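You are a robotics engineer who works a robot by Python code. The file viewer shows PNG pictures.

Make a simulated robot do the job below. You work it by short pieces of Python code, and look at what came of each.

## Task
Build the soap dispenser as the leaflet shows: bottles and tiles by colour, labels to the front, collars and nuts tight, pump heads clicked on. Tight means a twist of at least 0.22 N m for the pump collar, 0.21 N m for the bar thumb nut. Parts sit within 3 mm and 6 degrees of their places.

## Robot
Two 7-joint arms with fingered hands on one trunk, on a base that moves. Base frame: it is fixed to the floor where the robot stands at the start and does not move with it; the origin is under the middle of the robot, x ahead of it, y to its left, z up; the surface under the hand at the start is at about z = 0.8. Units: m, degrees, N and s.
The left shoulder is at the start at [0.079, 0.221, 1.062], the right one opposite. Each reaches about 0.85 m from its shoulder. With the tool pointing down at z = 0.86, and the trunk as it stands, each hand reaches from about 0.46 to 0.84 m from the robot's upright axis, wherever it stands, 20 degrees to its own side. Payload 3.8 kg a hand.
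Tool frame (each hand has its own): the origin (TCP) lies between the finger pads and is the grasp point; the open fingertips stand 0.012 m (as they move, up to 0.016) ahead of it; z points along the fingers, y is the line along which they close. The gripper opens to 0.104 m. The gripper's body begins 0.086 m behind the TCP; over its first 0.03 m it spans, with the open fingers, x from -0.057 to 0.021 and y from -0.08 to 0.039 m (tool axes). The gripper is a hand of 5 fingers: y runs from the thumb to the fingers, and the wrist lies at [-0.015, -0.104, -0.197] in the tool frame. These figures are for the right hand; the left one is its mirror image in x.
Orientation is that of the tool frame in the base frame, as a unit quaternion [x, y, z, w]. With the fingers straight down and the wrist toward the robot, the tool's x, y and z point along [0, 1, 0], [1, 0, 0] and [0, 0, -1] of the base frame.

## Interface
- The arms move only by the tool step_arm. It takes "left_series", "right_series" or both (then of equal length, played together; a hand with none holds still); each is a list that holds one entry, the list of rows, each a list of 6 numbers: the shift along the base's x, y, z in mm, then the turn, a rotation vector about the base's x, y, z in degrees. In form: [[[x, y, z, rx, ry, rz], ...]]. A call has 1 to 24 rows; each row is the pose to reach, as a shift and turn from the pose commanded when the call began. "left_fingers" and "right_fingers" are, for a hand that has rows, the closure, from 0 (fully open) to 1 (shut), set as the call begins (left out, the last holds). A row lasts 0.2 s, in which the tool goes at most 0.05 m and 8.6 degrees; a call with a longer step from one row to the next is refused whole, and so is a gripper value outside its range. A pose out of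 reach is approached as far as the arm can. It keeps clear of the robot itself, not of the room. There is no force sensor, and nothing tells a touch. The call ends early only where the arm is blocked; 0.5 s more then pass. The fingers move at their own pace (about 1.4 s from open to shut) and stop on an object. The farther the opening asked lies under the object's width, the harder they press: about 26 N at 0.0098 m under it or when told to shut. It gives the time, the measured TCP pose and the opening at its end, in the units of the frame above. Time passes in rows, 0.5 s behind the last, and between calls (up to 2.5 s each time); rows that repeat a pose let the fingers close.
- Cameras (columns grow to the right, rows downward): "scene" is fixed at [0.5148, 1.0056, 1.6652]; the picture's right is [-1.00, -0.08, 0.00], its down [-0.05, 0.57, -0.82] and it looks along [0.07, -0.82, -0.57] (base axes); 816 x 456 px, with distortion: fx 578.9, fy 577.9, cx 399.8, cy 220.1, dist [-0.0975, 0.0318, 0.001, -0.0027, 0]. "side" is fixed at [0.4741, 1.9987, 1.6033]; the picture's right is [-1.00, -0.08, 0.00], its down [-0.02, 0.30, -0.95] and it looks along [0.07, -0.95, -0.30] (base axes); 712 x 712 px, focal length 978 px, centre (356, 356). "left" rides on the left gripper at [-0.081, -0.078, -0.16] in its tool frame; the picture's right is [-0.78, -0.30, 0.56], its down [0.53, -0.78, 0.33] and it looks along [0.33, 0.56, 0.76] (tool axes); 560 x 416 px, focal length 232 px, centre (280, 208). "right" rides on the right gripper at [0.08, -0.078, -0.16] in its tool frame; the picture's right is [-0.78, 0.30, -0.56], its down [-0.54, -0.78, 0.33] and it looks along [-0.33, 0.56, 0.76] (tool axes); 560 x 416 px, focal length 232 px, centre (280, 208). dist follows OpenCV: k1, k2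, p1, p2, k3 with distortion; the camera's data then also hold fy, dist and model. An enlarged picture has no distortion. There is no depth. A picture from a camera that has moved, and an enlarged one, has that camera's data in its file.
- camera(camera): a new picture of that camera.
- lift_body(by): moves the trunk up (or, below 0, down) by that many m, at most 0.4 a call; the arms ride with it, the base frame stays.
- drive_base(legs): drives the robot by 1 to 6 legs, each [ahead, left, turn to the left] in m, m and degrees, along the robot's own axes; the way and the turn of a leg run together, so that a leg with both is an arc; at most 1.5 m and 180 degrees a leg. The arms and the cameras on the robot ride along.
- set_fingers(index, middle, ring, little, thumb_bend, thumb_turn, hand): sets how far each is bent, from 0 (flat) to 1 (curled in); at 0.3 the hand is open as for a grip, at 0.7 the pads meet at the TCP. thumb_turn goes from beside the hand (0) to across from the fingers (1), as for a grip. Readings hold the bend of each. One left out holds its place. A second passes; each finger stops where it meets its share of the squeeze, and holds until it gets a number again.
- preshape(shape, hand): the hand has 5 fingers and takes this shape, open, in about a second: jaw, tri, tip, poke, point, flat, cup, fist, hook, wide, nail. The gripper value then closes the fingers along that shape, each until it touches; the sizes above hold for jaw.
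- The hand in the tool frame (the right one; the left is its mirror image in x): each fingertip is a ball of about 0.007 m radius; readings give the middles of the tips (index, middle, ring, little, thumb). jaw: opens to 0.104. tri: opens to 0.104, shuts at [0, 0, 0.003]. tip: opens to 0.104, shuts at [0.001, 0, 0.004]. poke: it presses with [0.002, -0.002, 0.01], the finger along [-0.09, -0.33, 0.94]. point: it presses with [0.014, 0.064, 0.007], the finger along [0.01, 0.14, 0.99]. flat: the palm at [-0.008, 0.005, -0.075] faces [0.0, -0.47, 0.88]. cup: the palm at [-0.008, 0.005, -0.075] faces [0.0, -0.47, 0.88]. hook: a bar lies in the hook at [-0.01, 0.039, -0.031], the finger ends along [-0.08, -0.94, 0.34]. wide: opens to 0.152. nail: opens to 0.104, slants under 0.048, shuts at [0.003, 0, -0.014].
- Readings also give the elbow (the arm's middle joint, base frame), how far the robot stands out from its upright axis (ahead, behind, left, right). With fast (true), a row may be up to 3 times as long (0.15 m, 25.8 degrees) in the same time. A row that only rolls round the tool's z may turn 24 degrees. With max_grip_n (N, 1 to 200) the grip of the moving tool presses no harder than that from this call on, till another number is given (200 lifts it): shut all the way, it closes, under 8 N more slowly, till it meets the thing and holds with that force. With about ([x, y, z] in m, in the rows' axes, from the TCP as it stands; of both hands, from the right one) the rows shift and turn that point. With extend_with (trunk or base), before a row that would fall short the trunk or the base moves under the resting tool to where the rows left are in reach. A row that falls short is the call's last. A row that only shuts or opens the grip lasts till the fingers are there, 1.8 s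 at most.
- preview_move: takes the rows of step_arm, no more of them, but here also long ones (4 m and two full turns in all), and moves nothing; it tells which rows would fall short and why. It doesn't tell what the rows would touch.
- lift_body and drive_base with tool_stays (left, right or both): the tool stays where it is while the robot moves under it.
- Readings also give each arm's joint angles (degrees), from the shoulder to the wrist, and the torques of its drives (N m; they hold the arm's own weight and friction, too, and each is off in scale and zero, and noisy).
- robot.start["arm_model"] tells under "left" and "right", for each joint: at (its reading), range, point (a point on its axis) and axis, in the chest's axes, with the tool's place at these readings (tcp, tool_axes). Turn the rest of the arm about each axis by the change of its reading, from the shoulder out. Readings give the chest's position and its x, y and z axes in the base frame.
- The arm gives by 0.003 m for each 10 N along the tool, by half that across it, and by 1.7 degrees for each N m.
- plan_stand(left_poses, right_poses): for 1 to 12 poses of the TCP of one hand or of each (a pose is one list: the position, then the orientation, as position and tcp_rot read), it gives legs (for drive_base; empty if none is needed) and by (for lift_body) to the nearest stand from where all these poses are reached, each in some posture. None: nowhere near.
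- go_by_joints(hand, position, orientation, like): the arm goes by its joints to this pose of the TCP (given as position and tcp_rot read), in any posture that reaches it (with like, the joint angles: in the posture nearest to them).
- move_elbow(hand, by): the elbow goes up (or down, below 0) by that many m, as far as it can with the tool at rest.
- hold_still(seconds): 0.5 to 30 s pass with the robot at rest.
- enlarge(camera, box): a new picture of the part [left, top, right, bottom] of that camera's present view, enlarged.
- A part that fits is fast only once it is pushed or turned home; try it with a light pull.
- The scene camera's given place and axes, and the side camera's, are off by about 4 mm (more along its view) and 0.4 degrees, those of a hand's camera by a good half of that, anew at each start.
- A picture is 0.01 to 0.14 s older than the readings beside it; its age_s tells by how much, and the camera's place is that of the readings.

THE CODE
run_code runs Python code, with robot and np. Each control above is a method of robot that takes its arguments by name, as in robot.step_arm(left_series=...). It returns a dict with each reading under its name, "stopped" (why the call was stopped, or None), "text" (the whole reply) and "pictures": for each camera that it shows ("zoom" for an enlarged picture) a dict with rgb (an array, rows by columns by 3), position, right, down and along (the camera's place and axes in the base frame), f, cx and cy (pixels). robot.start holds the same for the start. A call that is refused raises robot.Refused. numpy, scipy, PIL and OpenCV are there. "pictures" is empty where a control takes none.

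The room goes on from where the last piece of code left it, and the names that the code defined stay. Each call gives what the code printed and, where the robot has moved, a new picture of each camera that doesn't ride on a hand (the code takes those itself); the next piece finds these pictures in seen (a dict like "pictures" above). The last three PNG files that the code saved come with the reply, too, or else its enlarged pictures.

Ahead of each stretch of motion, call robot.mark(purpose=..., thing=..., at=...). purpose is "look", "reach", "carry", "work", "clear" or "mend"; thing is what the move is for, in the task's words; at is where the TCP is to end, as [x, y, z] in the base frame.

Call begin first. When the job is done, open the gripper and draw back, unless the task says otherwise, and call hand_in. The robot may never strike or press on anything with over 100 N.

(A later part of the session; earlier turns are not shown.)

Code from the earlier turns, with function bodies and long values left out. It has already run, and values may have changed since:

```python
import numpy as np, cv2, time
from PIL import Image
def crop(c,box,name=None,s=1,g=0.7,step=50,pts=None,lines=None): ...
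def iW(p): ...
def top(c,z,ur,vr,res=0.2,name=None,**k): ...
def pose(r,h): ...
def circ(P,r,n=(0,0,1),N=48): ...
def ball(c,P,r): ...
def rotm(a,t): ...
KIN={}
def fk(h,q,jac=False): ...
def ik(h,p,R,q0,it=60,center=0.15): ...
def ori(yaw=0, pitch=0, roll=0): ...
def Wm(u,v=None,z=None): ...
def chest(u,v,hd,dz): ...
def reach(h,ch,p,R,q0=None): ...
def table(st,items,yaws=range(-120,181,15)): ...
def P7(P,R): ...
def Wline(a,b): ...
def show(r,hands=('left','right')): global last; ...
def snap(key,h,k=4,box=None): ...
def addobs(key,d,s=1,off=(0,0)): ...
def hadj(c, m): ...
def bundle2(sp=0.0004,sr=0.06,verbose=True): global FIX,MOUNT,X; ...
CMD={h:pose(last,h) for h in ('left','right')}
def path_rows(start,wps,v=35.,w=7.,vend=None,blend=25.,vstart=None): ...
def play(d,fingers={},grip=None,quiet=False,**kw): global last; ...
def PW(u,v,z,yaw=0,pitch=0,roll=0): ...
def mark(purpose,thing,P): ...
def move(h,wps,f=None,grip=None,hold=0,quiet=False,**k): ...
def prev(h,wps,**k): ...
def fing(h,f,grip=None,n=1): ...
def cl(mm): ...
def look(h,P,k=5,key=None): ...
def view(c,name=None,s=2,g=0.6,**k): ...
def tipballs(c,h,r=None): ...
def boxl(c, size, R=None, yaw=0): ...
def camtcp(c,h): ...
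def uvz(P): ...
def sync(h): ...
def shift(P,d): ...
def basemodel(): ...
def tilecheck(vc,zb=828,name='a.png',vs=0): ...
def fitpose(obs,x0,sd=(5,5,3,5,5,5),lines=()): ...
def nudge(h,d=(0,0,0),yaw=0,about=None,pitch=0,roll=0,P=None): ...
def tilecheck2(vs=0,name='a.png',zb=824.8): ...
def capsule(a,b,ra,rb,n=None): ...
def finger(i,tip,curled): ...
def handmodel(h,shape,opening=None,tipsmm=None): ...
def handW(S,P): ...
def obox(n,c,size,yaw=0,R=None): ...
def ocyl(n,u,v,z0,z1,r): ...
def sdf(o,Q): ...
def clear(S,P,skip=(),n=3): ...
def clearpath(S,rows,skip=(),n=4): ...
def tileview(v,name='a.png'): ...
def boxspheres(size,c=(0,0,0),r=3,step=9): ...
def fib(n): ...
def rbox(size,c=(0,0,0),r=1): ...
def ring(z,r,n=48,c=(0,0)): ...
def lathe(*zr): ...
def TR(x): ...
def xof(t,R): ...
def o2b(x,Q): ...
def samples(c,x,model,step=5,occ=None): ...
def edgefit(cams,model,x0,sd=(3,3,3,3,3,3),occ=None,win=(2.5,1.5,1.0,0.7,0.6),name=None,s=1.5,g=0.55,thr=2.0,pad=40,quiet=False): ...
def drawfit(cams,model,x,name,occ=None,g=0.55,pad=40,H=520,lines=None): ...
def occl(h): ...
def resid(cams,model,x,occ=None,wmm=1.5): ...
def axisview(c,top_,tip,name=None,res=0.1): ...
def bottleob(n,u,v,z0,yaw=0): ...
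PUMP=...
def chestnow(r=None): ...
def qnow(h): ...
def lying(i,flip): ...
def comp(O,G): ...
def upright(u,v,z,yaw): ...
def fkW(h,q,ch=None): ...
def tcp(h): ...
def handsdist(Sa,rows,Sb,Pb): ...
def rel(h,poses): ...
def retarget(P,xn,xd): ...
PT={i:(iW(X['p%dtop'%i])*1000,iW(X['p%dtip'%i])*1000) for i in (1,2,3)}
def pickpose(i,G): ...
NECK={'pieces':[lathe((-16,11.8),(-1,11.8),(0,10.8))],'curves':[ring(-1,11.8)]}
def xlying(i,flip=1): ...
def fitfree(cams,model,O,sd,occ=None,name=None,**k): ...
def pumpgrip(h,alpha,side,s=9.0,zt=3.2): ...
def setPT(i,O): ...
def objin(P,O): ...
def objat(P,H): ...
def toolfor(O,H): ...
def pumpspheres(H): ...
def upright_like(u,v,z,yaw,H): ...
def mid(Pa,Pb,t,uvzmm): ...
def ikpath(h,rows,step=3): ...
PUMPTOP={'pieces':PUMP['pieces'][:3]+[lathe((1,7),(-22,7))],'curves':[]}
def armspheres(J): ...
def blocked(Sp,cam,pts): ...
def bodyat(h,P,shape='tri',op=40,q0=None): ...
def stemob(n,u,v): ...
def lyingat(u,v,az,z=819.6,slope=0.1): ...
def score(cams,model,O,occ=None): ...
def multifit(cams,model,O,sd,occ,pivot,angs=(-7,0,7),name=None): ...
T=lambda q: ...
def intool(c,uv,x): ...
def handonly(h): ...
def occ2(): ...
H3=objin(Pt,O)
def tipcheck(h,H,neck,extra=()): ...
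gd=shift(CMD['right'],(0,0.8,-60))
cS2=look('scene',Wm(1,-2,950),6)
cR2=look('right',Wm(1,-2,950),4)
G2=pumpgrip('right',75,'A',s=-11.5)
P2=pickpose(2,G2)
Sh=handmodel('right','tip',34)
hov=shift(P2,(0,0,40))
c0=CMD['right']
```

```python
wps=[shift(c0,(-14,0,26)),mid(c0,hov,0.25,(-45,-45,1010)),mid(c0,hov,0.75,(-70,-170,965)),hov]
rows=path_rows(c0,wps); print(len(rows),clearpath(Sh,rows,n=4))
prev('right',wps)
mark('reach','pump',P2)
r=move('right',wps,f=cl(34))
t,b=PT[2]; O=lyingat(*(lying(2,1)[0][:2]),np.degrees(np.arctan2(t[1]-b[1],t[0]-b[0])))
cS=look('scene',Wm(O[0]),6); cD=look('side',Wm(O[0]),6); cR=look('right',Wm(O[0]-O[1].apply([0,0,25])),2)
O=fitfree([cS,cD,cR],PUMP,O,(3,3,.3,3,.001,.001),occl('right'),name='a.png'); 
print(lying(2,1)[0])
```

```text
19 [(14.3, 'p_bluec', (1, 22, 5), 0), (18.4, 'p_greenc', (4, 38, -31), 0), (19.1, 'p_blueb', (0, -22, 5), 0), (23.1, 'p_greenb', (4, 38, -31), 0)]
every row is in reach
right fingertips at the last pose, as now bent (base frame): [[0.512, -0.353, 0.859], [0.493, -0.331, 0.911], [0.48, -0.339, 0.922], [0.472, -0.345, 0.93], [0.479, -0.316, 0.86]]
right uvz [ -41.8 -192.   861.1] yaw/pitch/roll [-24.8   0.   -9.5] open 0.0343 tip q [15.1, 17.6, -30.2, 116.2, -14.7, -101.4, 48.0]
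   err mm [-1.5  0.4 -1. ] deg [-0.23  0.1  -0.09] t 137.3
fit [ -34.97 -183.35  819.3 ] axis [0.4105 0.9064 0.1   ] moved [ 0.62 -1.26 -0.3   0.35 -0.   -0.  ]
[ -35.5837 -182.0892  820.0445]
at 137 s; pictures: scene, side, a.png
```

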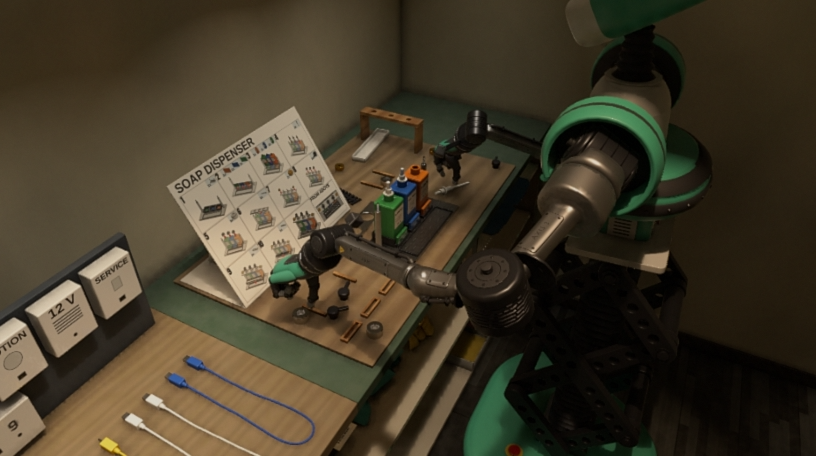

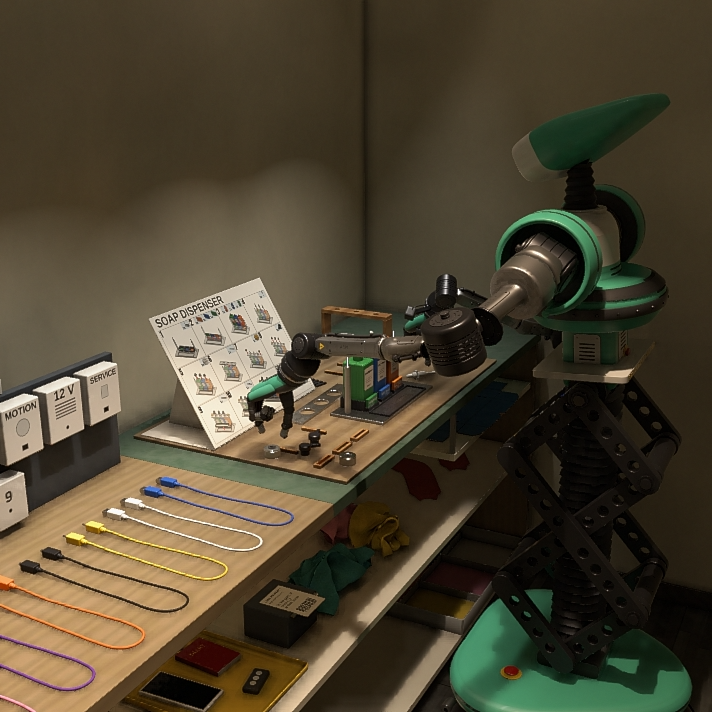

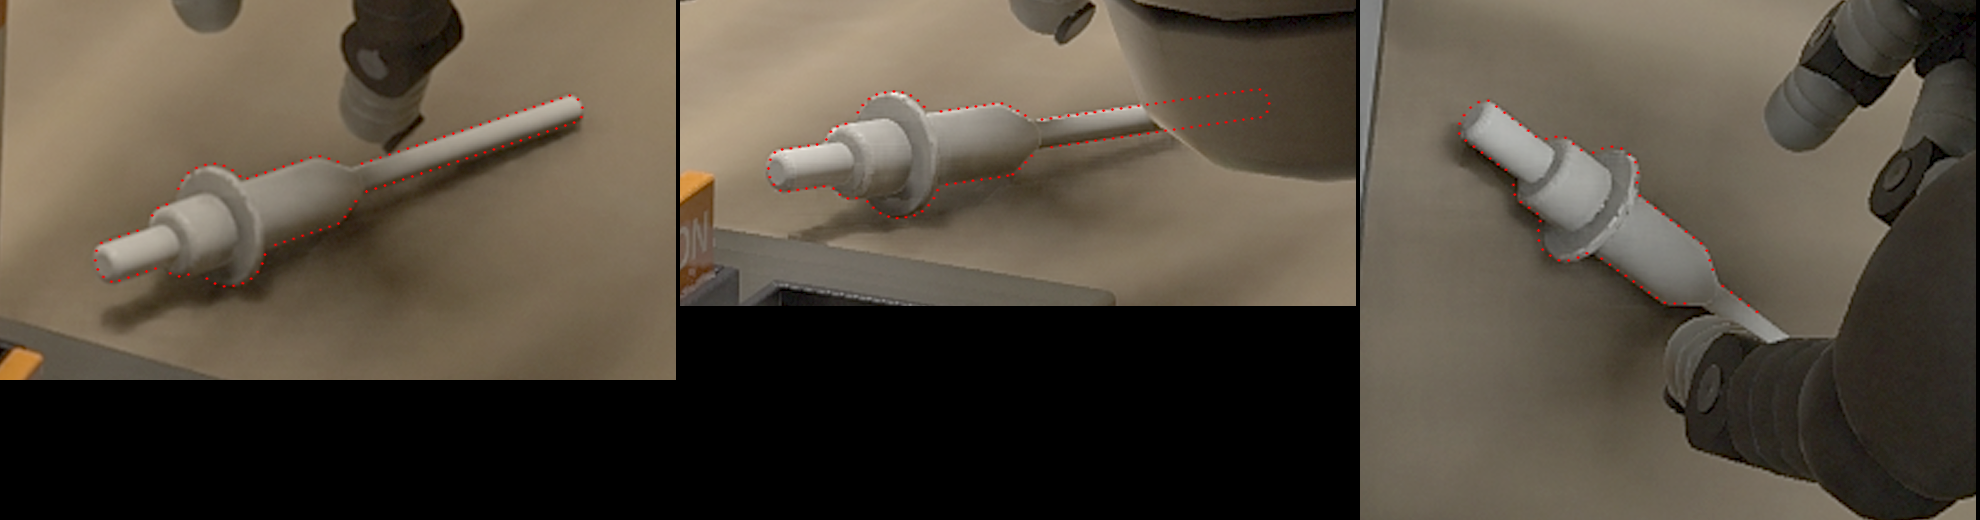

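```python
O=(np.array([-35.1,-183.1,819.6]),O[1]); setPT(2,O); P2=pickpose(2,G2); print(uvz(P2))
print(KIN['right'].keys(), np.round(np.degrees(KIN['right']['lo'])) if 'lo' in KIN['right'] else '', np.round(np.degrees(KIN['right']['hi'])) if 'hi' in KIN['right'] else '')
tg=shift(P2,(0.5,0,0.8))
prev('right',[tg])
r=move('right',[tg],v=16,vend=3)
Pt=tcp('right'); print(uvz(Pt)); Hh=objin(Pt,O); print('grip point in tool',Hh[0]-11.5*Hh[1].apply([0,0,1]))
cS=look('scene',Wm(O[0]),6); cR=look('right',Wm(O[0]-O[1].apply([0,0,12])),4); cD=look('side',Wm(O[0]),6)
Image.fromarray(np.hstack([crop(cS,[280,120,540,330],s=3)[:620],view(cR,s=1.5)[:620]])).save('b.png')
```

```text
[ -39.77 -193.41  821.67  -24.37   -0.     -9.26]
dict_keys(['at', 'lo', 'hi', 'pt', 'ax', 'tcp', 'R']) [ -66.  -23. -147.    2. -164. -115. -172.] [170. 147. 147. 144. 164. 115. 172.]
every row is in reach
right fingertips at the last pose, as now bent (base frame): [[0.513, -0.354, 0.819], [0.493, -0.332, 0.871], [0.48, -0.341, 0.882], [0.472, -0.347, 0.89], [0.479, -0.317, 0.82]]
right uvz [ -40.1 -192.2  821.8] yaw/pitch/roll [-24.4  -0.1  -9.7] open 0.0343 tip q [12.8, 17.9, -30.9, 111.8, -15.5, -95.2, 50.2]
   err mm [-0.8  1.2 -0.7] deg [-0.35  0.28 -0.04] t 138.5
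[ -39.76 -192.5   822.4   -24.32   -0.08   -9.66]
grip point in tool [-0.2816  0.3674  4.0522]
at 139 s; pictures: scene, side, b.png
```

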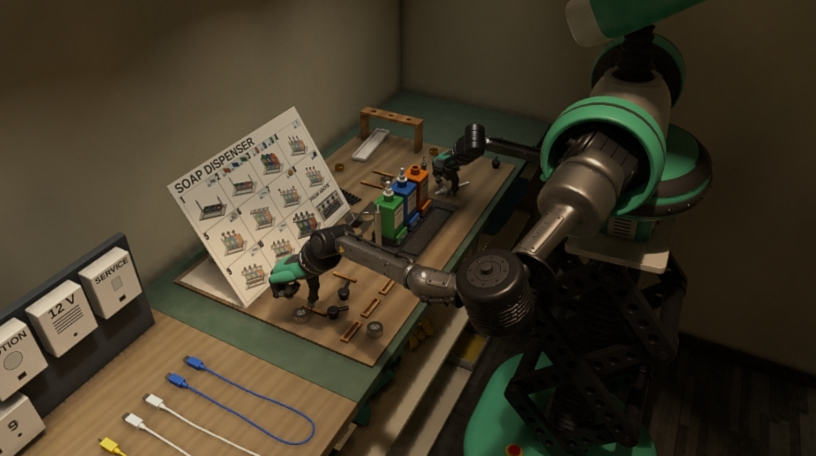

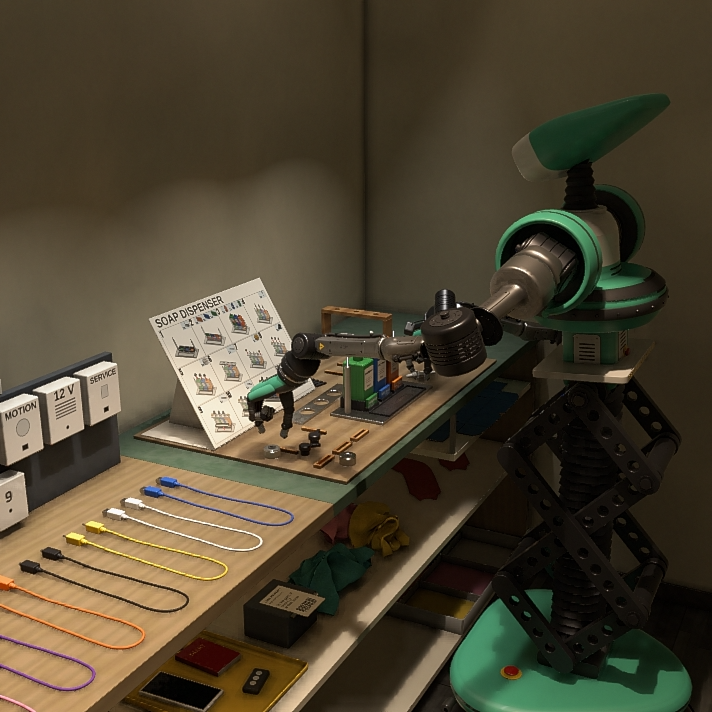

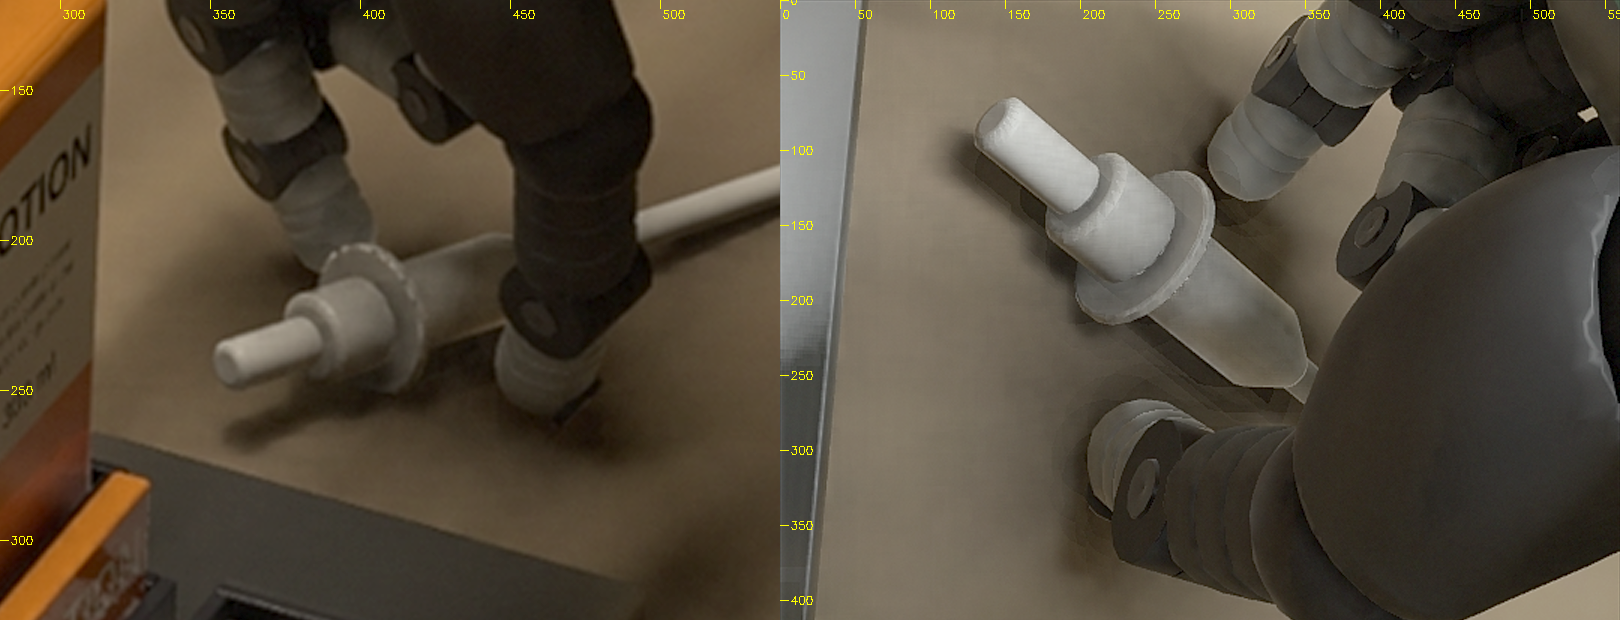

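```python
r=fing('right',1.0,grip=10)
mark('carry','pump',Wm(-0.5,-70,955))
r=move('right',[shift(CMD['right'],(-6,-10,42))],v=16,vstart=5,vend=10)
O=objat(tcp('right'),Hh)
cS=look('scene',Wm(O[0]),6); cD=look('side',Wm(O[0]),6); cR=look('right',Wm(O[0]-O[1].apply([0,0,10])),3)
O=multifit([cS,cR],PUMP,O,(2,2,2,5,5,5),occl('right'),np.array([0,0,-11.5]),name='a.png')
H2=objin(tcp('right'),O); print(H2[0],H2[1].apply([0,0,1]),'grip',H2[0]-11.5*H2[1].apply([0,0,1]))
S=np.vstack([handonly('right'),pumpspheres(H2)])
for yaw in (10,25,40,55,70):
    g=toolfor(upright_like(-0.5,-70,943.2+95+7,yaw,H2),H2); gd=shift(g,(0,0,-79))
    wps=[mid(CMD['right'],g,0.15,(-55,-215,950)),mid(CMD['right'],g,0.7,(-45,-150,1062)),shift(g,(-4,-6,14)),g]
    rows=path_rows(CMD['right'],wps)
    print(yaw,uvz(g),len(rows),clearpath(S,rows,n=3),'\n   down',clear(handmodel('right','tip',34),gd)); ikpath('right',rows+[gd])
```

```text
right uvz [ -40.3 -192.1  822. ] yaw/pitch/roll [-24.2   0.1  -9.5] open 0.009 tip q [12.8, 17.9, -30.9, 111.9, -15.5, -95.2, 50.2]
   err mm [-1.   1.3 -0.5] deg [-0.26  0.05  0.19] t 140.4
right uvz [ -45.6 -204.1  863.9] yaw/pitch/roll [-24.2   0.1  -9.5] open 0.009 tip q [14.3, 19.7, -28.9, 118.3, -12.9, -101.5, 47.3]
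   err mm [-0.4 -0.7 -0.6] deg [-0.26  0.05  0.19] t 141.7
score 22.1 fit [ -40.85 -195.01  860.91] axis [0.4195 0.9044 0.0773] moved [ 0.02  0.03 -0.01  0.5  -1.9   1.2 ]
[10.8058  0.6898  1.9361] [ 0.9706  0.0107 -0.2404] grip [-0.3564  0.567   4.7002]
10 [  -0.3   -74.51 1035.17   12.47    2.54   76.08] 16 [(7.2, 'b_orangeN', (-79, 0, 24), 15), (23.3, 'b_orange', (-79, 0, 24), 15), (28.0, 'studR', (-79, 0, 24), 12)] 
   down [(-1.0, 'studR', (-26, 1, -44)), (-0.2, 'postR', (-38, -1, -50)), (10.3, 'b_orangeN', (0, -22, 5))]
ik margin/elbow z 13/940 12/968 12/1009 16/1021 27/989 37/969 46/954 [ 13.  25. -12.  98.  93. -51.  14.]
25 [   0.86  -74.3  1035.17   27.47    2.54   76.08] 16 [(7.2, 'b_orangeN', (-79, 0, 24), 15), (23.3, 'b_orange', (-79, 0, 24), 15), (27.5, 'studR', (-79, 0, 24), 12)] 
   down [(7.1, 'b_orange', (-42, 18, -35)), (10.2, 'b_orangeN', (1, 22, 5)), (10.3, 'postR', (-38, -1, -50))]
ik margin/elbow z 13/941 13/981 17/1031 24/1042 39/1009 49/989 47/973 [ 25.  24. -17.  83. 103. -67.   4.]
40 [   1.93  -73.8  1035.17   42.47    2.54   76.08] 17 [(7.2, 'b_orangeN', (-79, 0, 24), 16), (23.3, 'b_orange', (-79, 0, 24), 16), (25.8, 'studR', (-79, 0, 24), 13)] 
   down [(7.9, 'studR', (1, -32, -26)), (9.9, 'b_orange', (-42, 18, -35)), (10.1, 'b_orangeN', (1, 22, 5))]
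ik margin/elbow z 13/941 13/991 21/1049 31/1065 41/1042 36/1023 35/1007 [ 40.  23. -27.  65. 112. -80.  -6.]
55 [   2.83  -73.05 1035.17   57.47    2.54   76.08] 18 [(7.2, 'b_orangeN', (-79, 0, 24), 17), (23.3, 'b_orange', (-79, 0, 24), 17), (24.8, 'studR', (-79, 0, 24), 14)] 
   down [(6.5, 'studR', (0, -32, -19)), (9.9, 'b_orangeN', (1, 22, 5)), (15.1, 'b_orange', (-42, 18, -35))]
ik margin/elbow z 13/942 13/1001 25/1066 36/1085 34/1075 25/1064 19/1059 19/1059 [ 57.  16. -40.  39. 118. -96. -19.]
70 [   3.51  -72.08 1035.17   72.47    2.54   76.08] 19 [(7.2, 'b_orangeN', (-79, 0, 24), 18), (23.3, 'b_orange', (-79, 0, 24), 18), (24.2, 'studR', (-79, 0, 24), 15)] 
   down [(7.9, 'studR', (0, -31, -12)), (9.8, 'b_orangeN', (1, 22, 5)), (16.9, 'b_orange', (-42, 18, -35))]
ik margin/elbow z 12/943 13/1010 28/1079 32/1103 27/1105 16/1102 0/1150! 3/1118! [  71.    4.  -46.    9.  115. -112.  -33.]
at 142 s; pictures: scene, side, a.png
```

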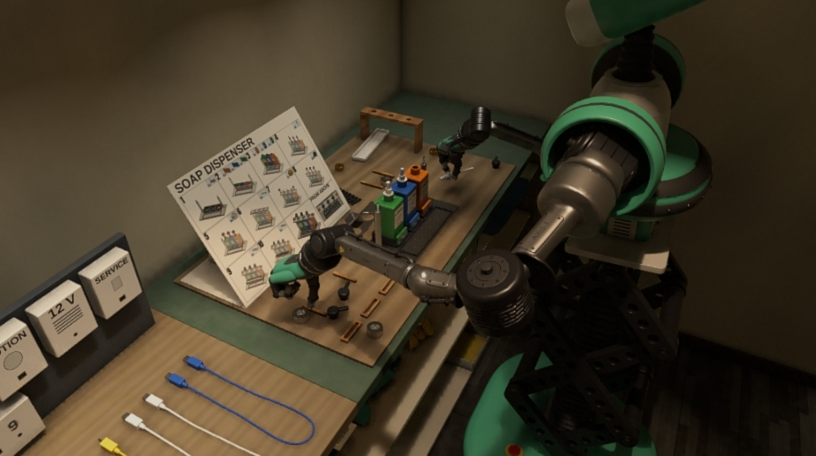

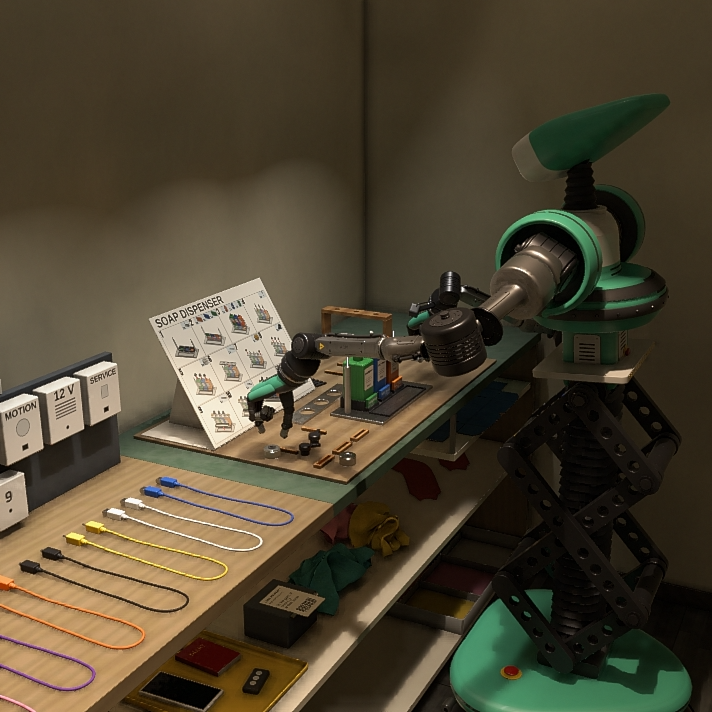

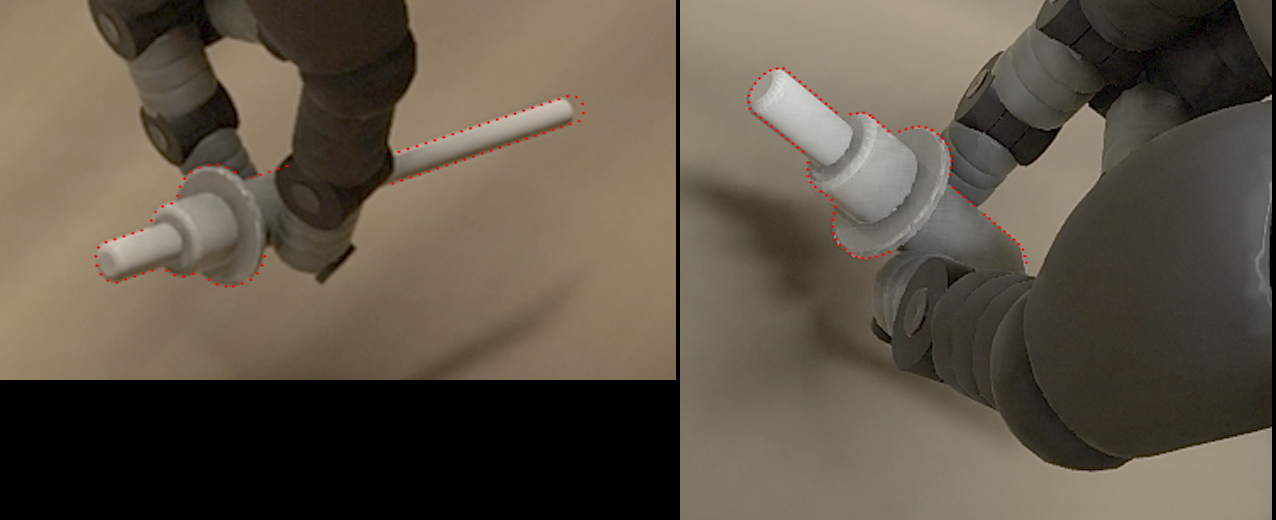

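```python
g=toolfor(upright_like(-0.3,-70,943.2+95+7,36,H2),H2); gd=shift(g,(0,0,-79))
wps=[mid(CMD['right'],g,0.15,(-55,-215,950)),mid(CMD['right'],g,0.7,(-45,-150,1062)),shift(g,(-4,-6,14)),g]
print(clear(handmodel('right','tip',34),gd)); prev('right',wps+[gd])
r=move('right',wps,vend=5)
O,cS2,cR2=tipcheck('right',H2,(-0.3,-70))
xn=edgefit([cS2,cR2],NECK,(-0.3,-70,943.2,0,0,0),(2,2,1,.001,.001,.001),occl('right'),name='b.png',pad=70)
```

```text
[(8.7, 'b_orange', (-42, 18, -35)), (9.0, 'studR', (1, -32, -26)), (10.2, 'b_orangeN', (1, 22, 5))]
every row is in reach
right fingertips at the last pose, as now bent (base frame): [[0.591, -0.234, 0.957], [0.591, -0.298, 0.963], [0.592, -0.309, 0.948], [0.593, -0.318, 0.938], [0.568, -0.241, 0.956]]
right uvz [   1.3  -73.9 1035.6] yaw/pitch/roll [38.5  2.5 76.3] open 0.009 tip q [34.5, 11.8, -4.0, 80.1, 91.7, -90.0, 11.3]
   err mm [-0.6  0.1  0.4] deg [0.14 0.13 0.1 ] t 145.6
fit [  -1.11  -69.75 1047.42] axis [ 0.0012 -0.0511  0.9987] moved [-0.41  0.21  1.34 -0.    0.07  2.84]
tip [ -1.2 -64.9 952.5]
fit [ -0.76 -70.19 942.34   0.     0.    -0.  ] sd [0.08 0.09 0.07 0.   0.   0.  ] n [100, 66]
at 146 s; pictures: scene, side, a.png, b.png
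```

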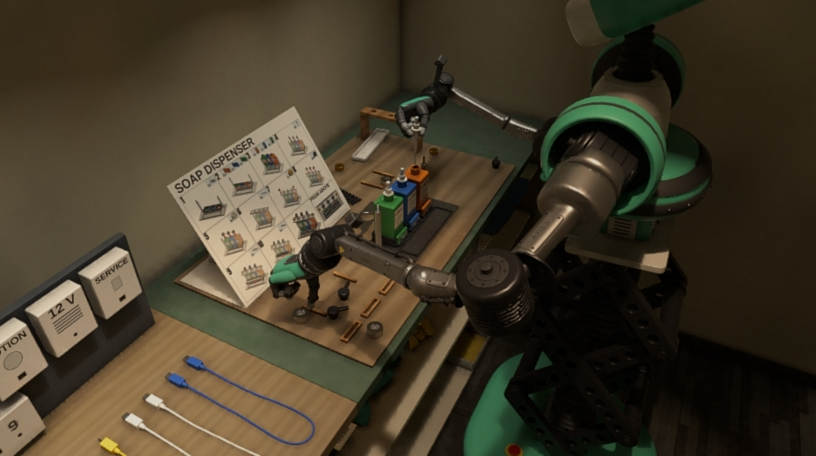

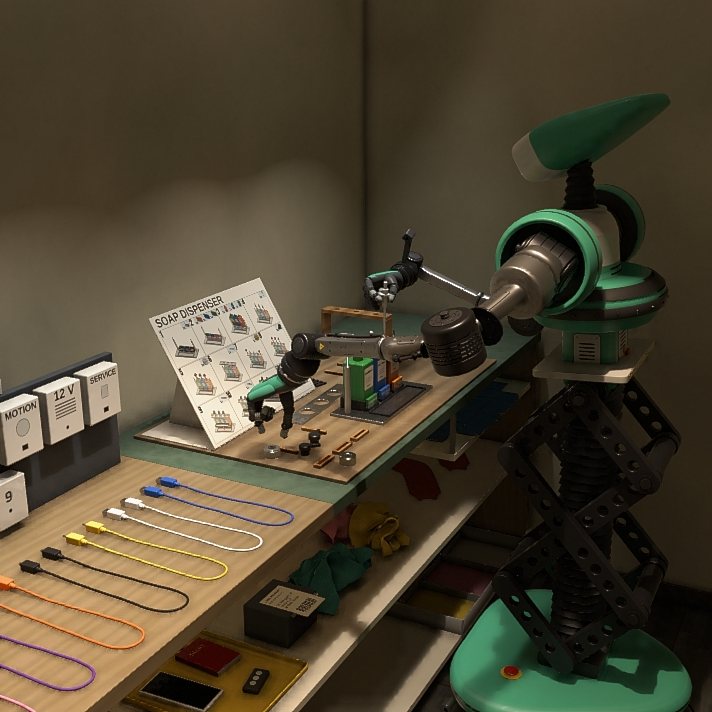

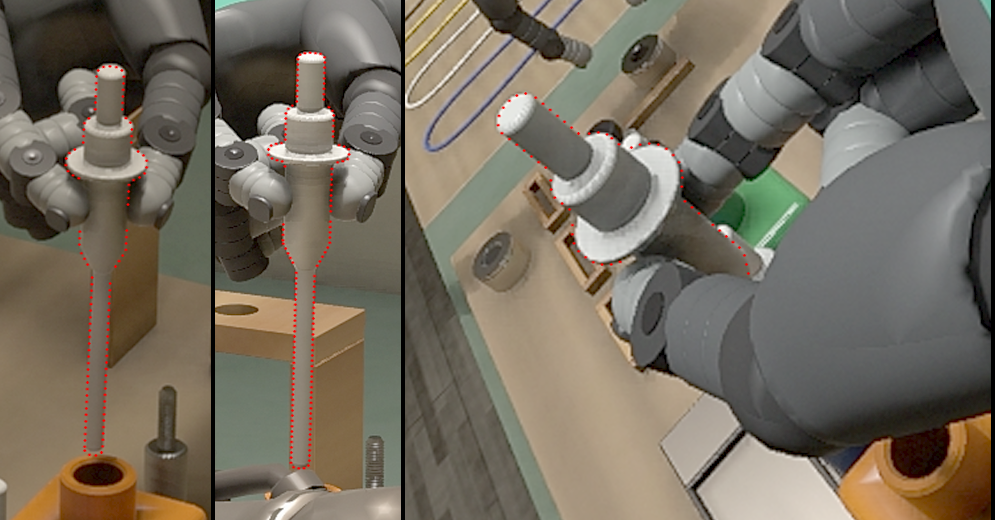

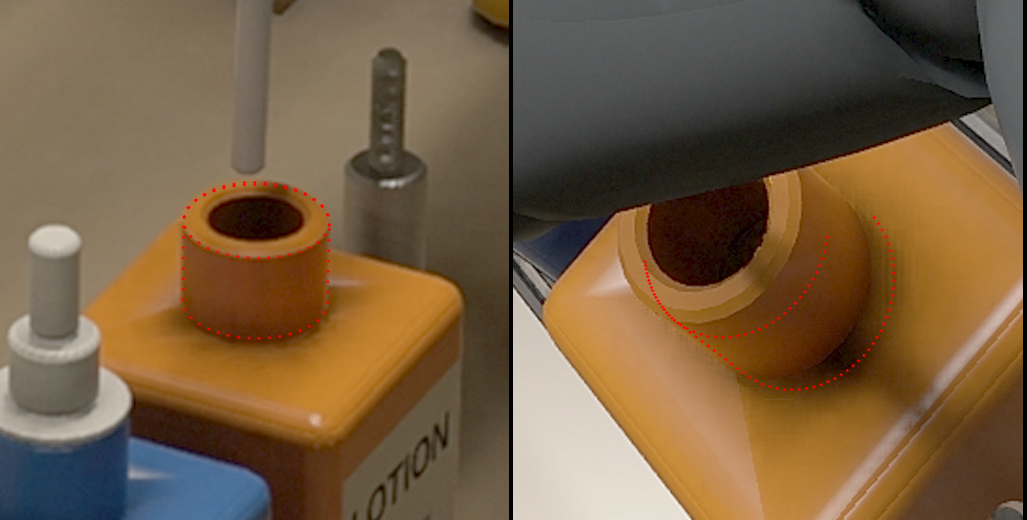

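```python
Hc=objin(CMD['right'],O)
g=toolfor(upright_like(-0.6,-69.8,943.2+95+4,36,Hc),Hc); print(uvz(g))
H2=objin(tcp('right'),O)
r=move('right',[g],v=6,w=1.5,vend=3,vstart=3)
O,cS2,cR2=tipcheck('right',H2,(-0.3,-70))
cD2=look('side',Wm(-0.3,-70,950),6)
Image.fromarray(np.hstack([crop(cS2,[330,130,490,290],s=4),crop(cD2,[276,276,436,436],s=4)])).save('b.png')
```

```text
[   2.38  -74.63 1030.18   32.4    -3.75   73.65]
right uvz [   2.7  -73.6 1030.6] yaw/pitch/roll [32.8 -3.3 73.5] open 0.009 tip q [35.0, 12.6, -5.2, 80.6, 89.9, -90.0, 11.8]
   err mm [0.3 1.  0.4] deg [-0.09 -0.2   0.  ] t 146.7
fit [  -0.23  -69.48 1041.82] axis [ 0.0018 -0.0122  0.9999] moved [-0.33 -0.2  -0.93 -0.   -0.44  0.83]
tip [ -0.4 -68.3 946.8]
at 147 s; pictures: scene, side, a.png, b.png
```

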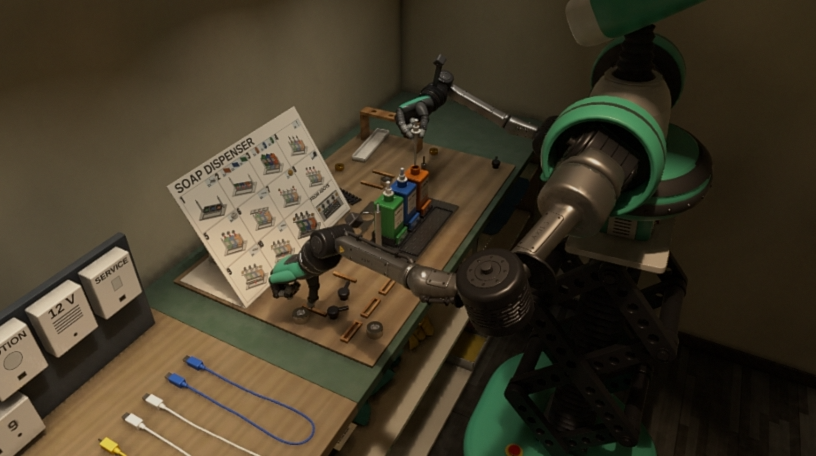

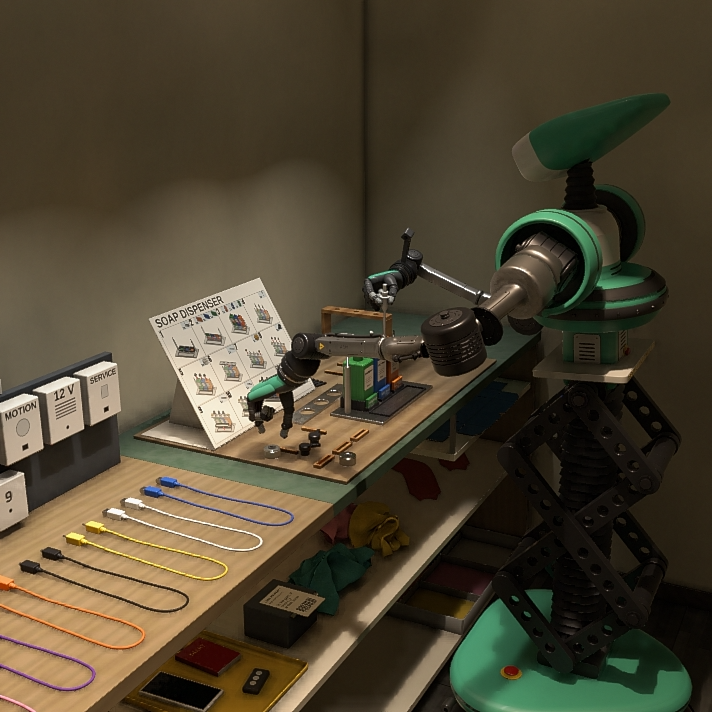

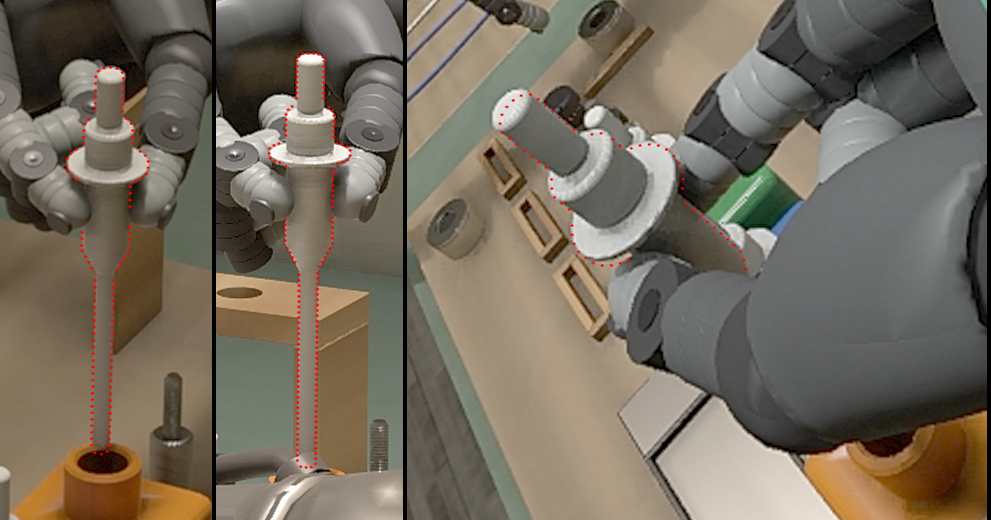

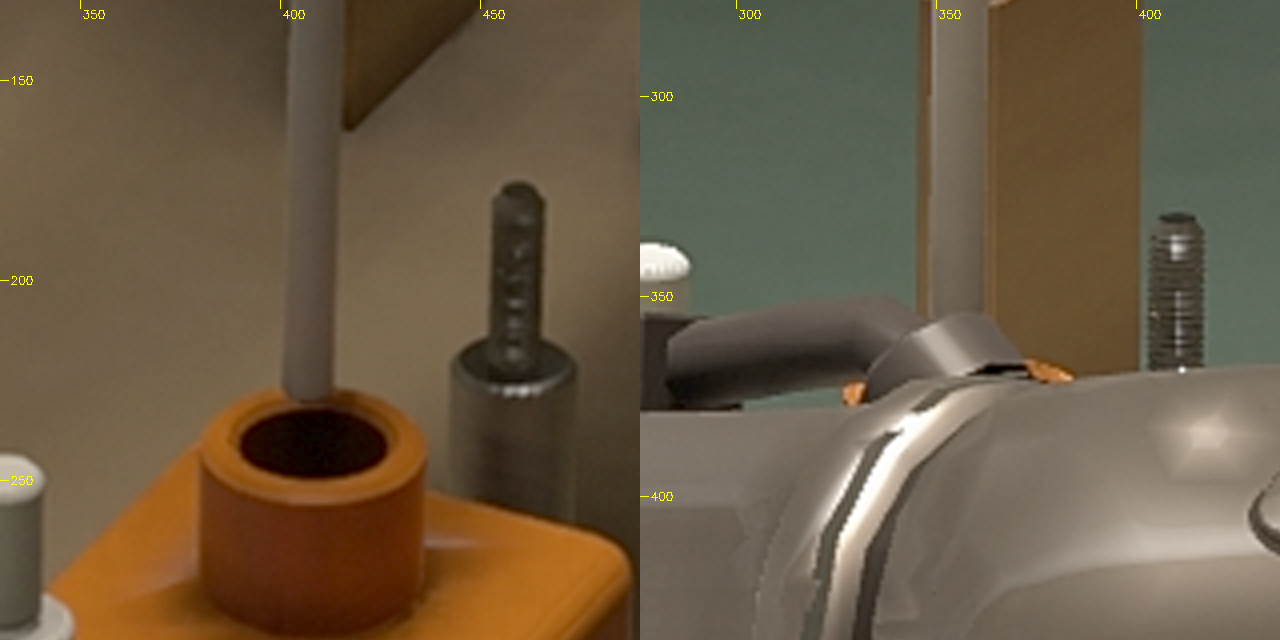

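```python
H2=objin(tcp('right'),O)
r=move('right',[shift(CMD['right'],(-0.3,-0.5,-14))],v=4,vend=4,vstart=3)
O,cS2,cR2=tipcheck('right',H2,(-0.3,-70))
cD2=look('side',Wm(-0.3,-70,950),6)
Image.fromarray(np.hstack([crop(cS2,[330,130,490,290],s=4),crop(cD2,[276,276,436,436],s=4)])).save('b.png')
```

```text
right uvz [   3.3  -75.1 1016.5] yaw/pitch/roll [33.1 -3.1 73.6] open 0.009 tip q [34.5, 12.4, -5.3, 78.7, 89.8, -89.7, 9.5]
   err mm [1.2 0.1 0.3] deg [ 0.09 -0.16  0.06] t 147.9
fit [   1.44  -70.25 1027.81] axis [0.0274 0.024  0.9993] moved [ 0.78  0.29  0.74 -0.   -1.35 -2.17]
tip [ -1.2 -72.5 932.9]
at 148 s; pictures: scene, side, a.png, b.png
```

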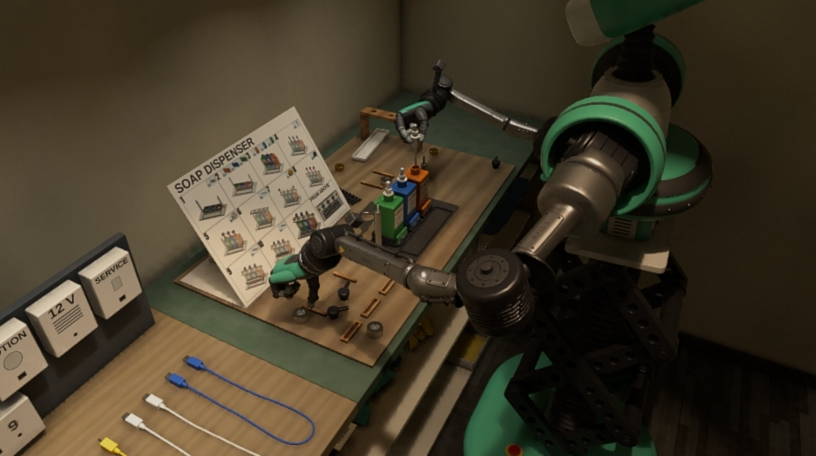

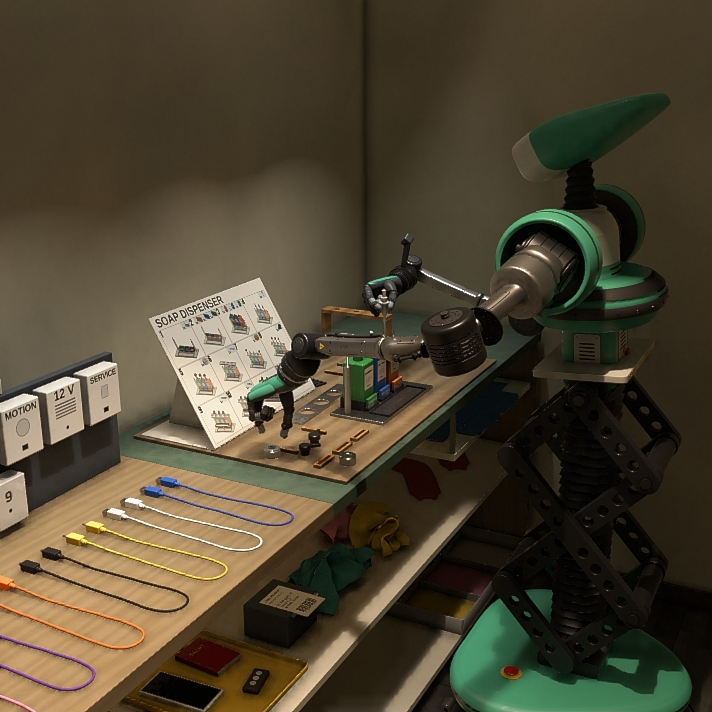

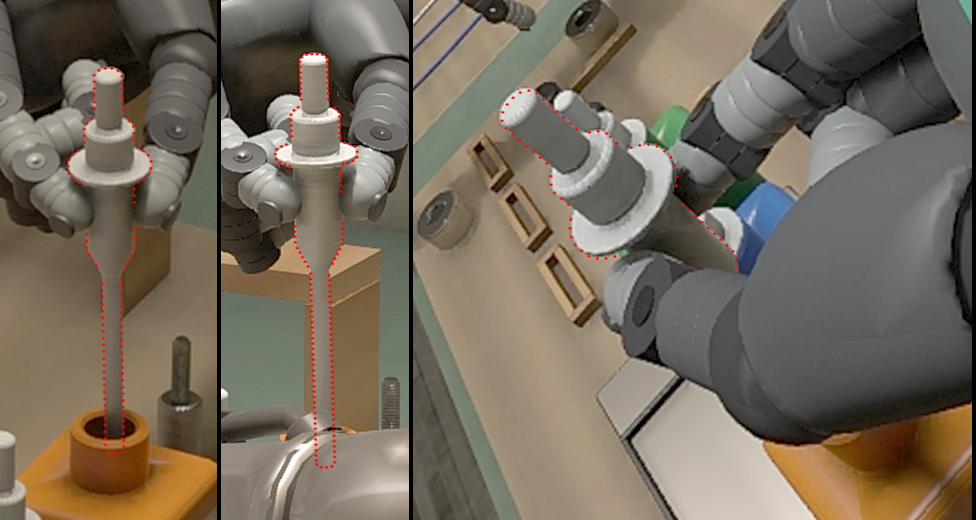

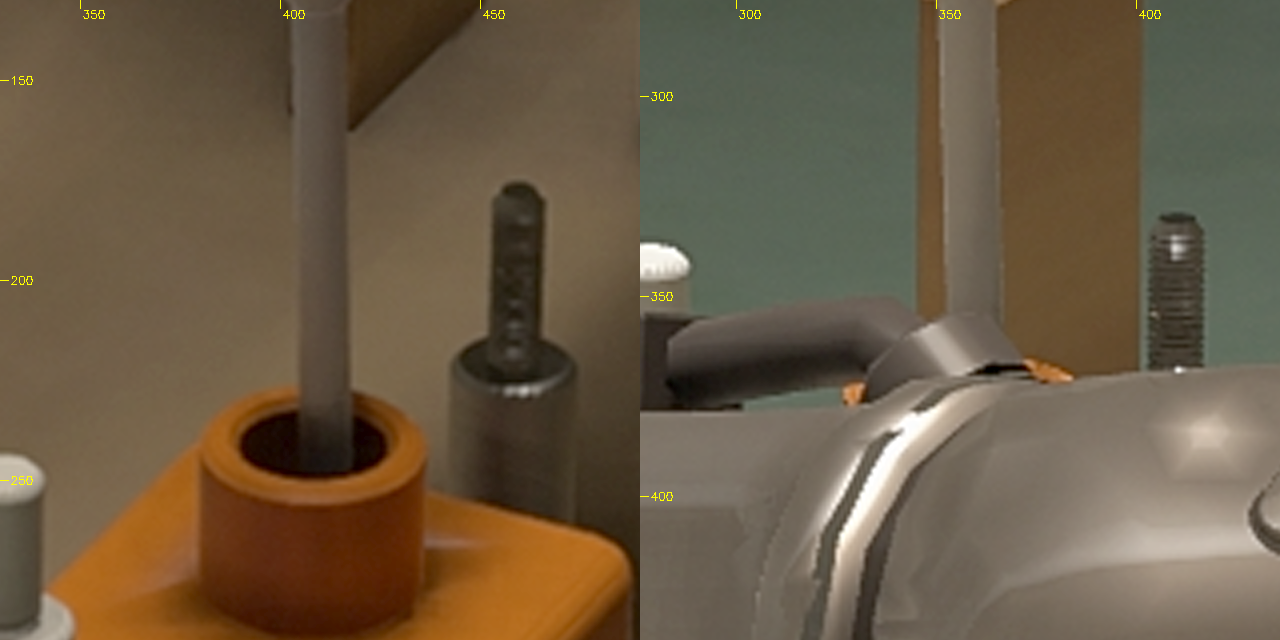

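```python
H2=objin(tcp('right'),O)
gd=shift(CMD['right'],(-1.0,0.7,-61)); print(clear(handmodel('right','tip',34),gd))
r=move('right',[gd],v=14,vend=3,vstart=6)
O=objat(tcp('right'),H2)
cS2=look('scene',Wm(-0.3,-70,955),6); cR2=look('right',Wm(-0.3,-70,965),3)
O=fitfree([cS2,cR2],PUMPTOP,O,(2,2,2,.001,3,3),occl('right'),name='a.png',pad=80)
```

```text
[(8.1, 'b_orangeN', (1, 22, 5)), (8.6, 'b_orange', (-42, 18, -35)), (10.2, 'studR', (1, -32, -26))]
right uvz [  1.5 -74.  954.3] yaw/pitch/roll [32.9 -3.2 73.8] open 0.009 tip q [31.7, 11.5, -5.9, 72.2, 89.1, -88.2, 0.4]
   err mm [ 0.4  0.4 -0.9] deg [ 0.22 -0.03 -0.01] t 149.4
fit [ -2.59 -67.99 965.95] axis [0.0191 0.0264 0.9995] moved [-1.    1.62  0.18  0.    0.55 -0.24]
at 149 s; pictures: scene, side, a.png
```

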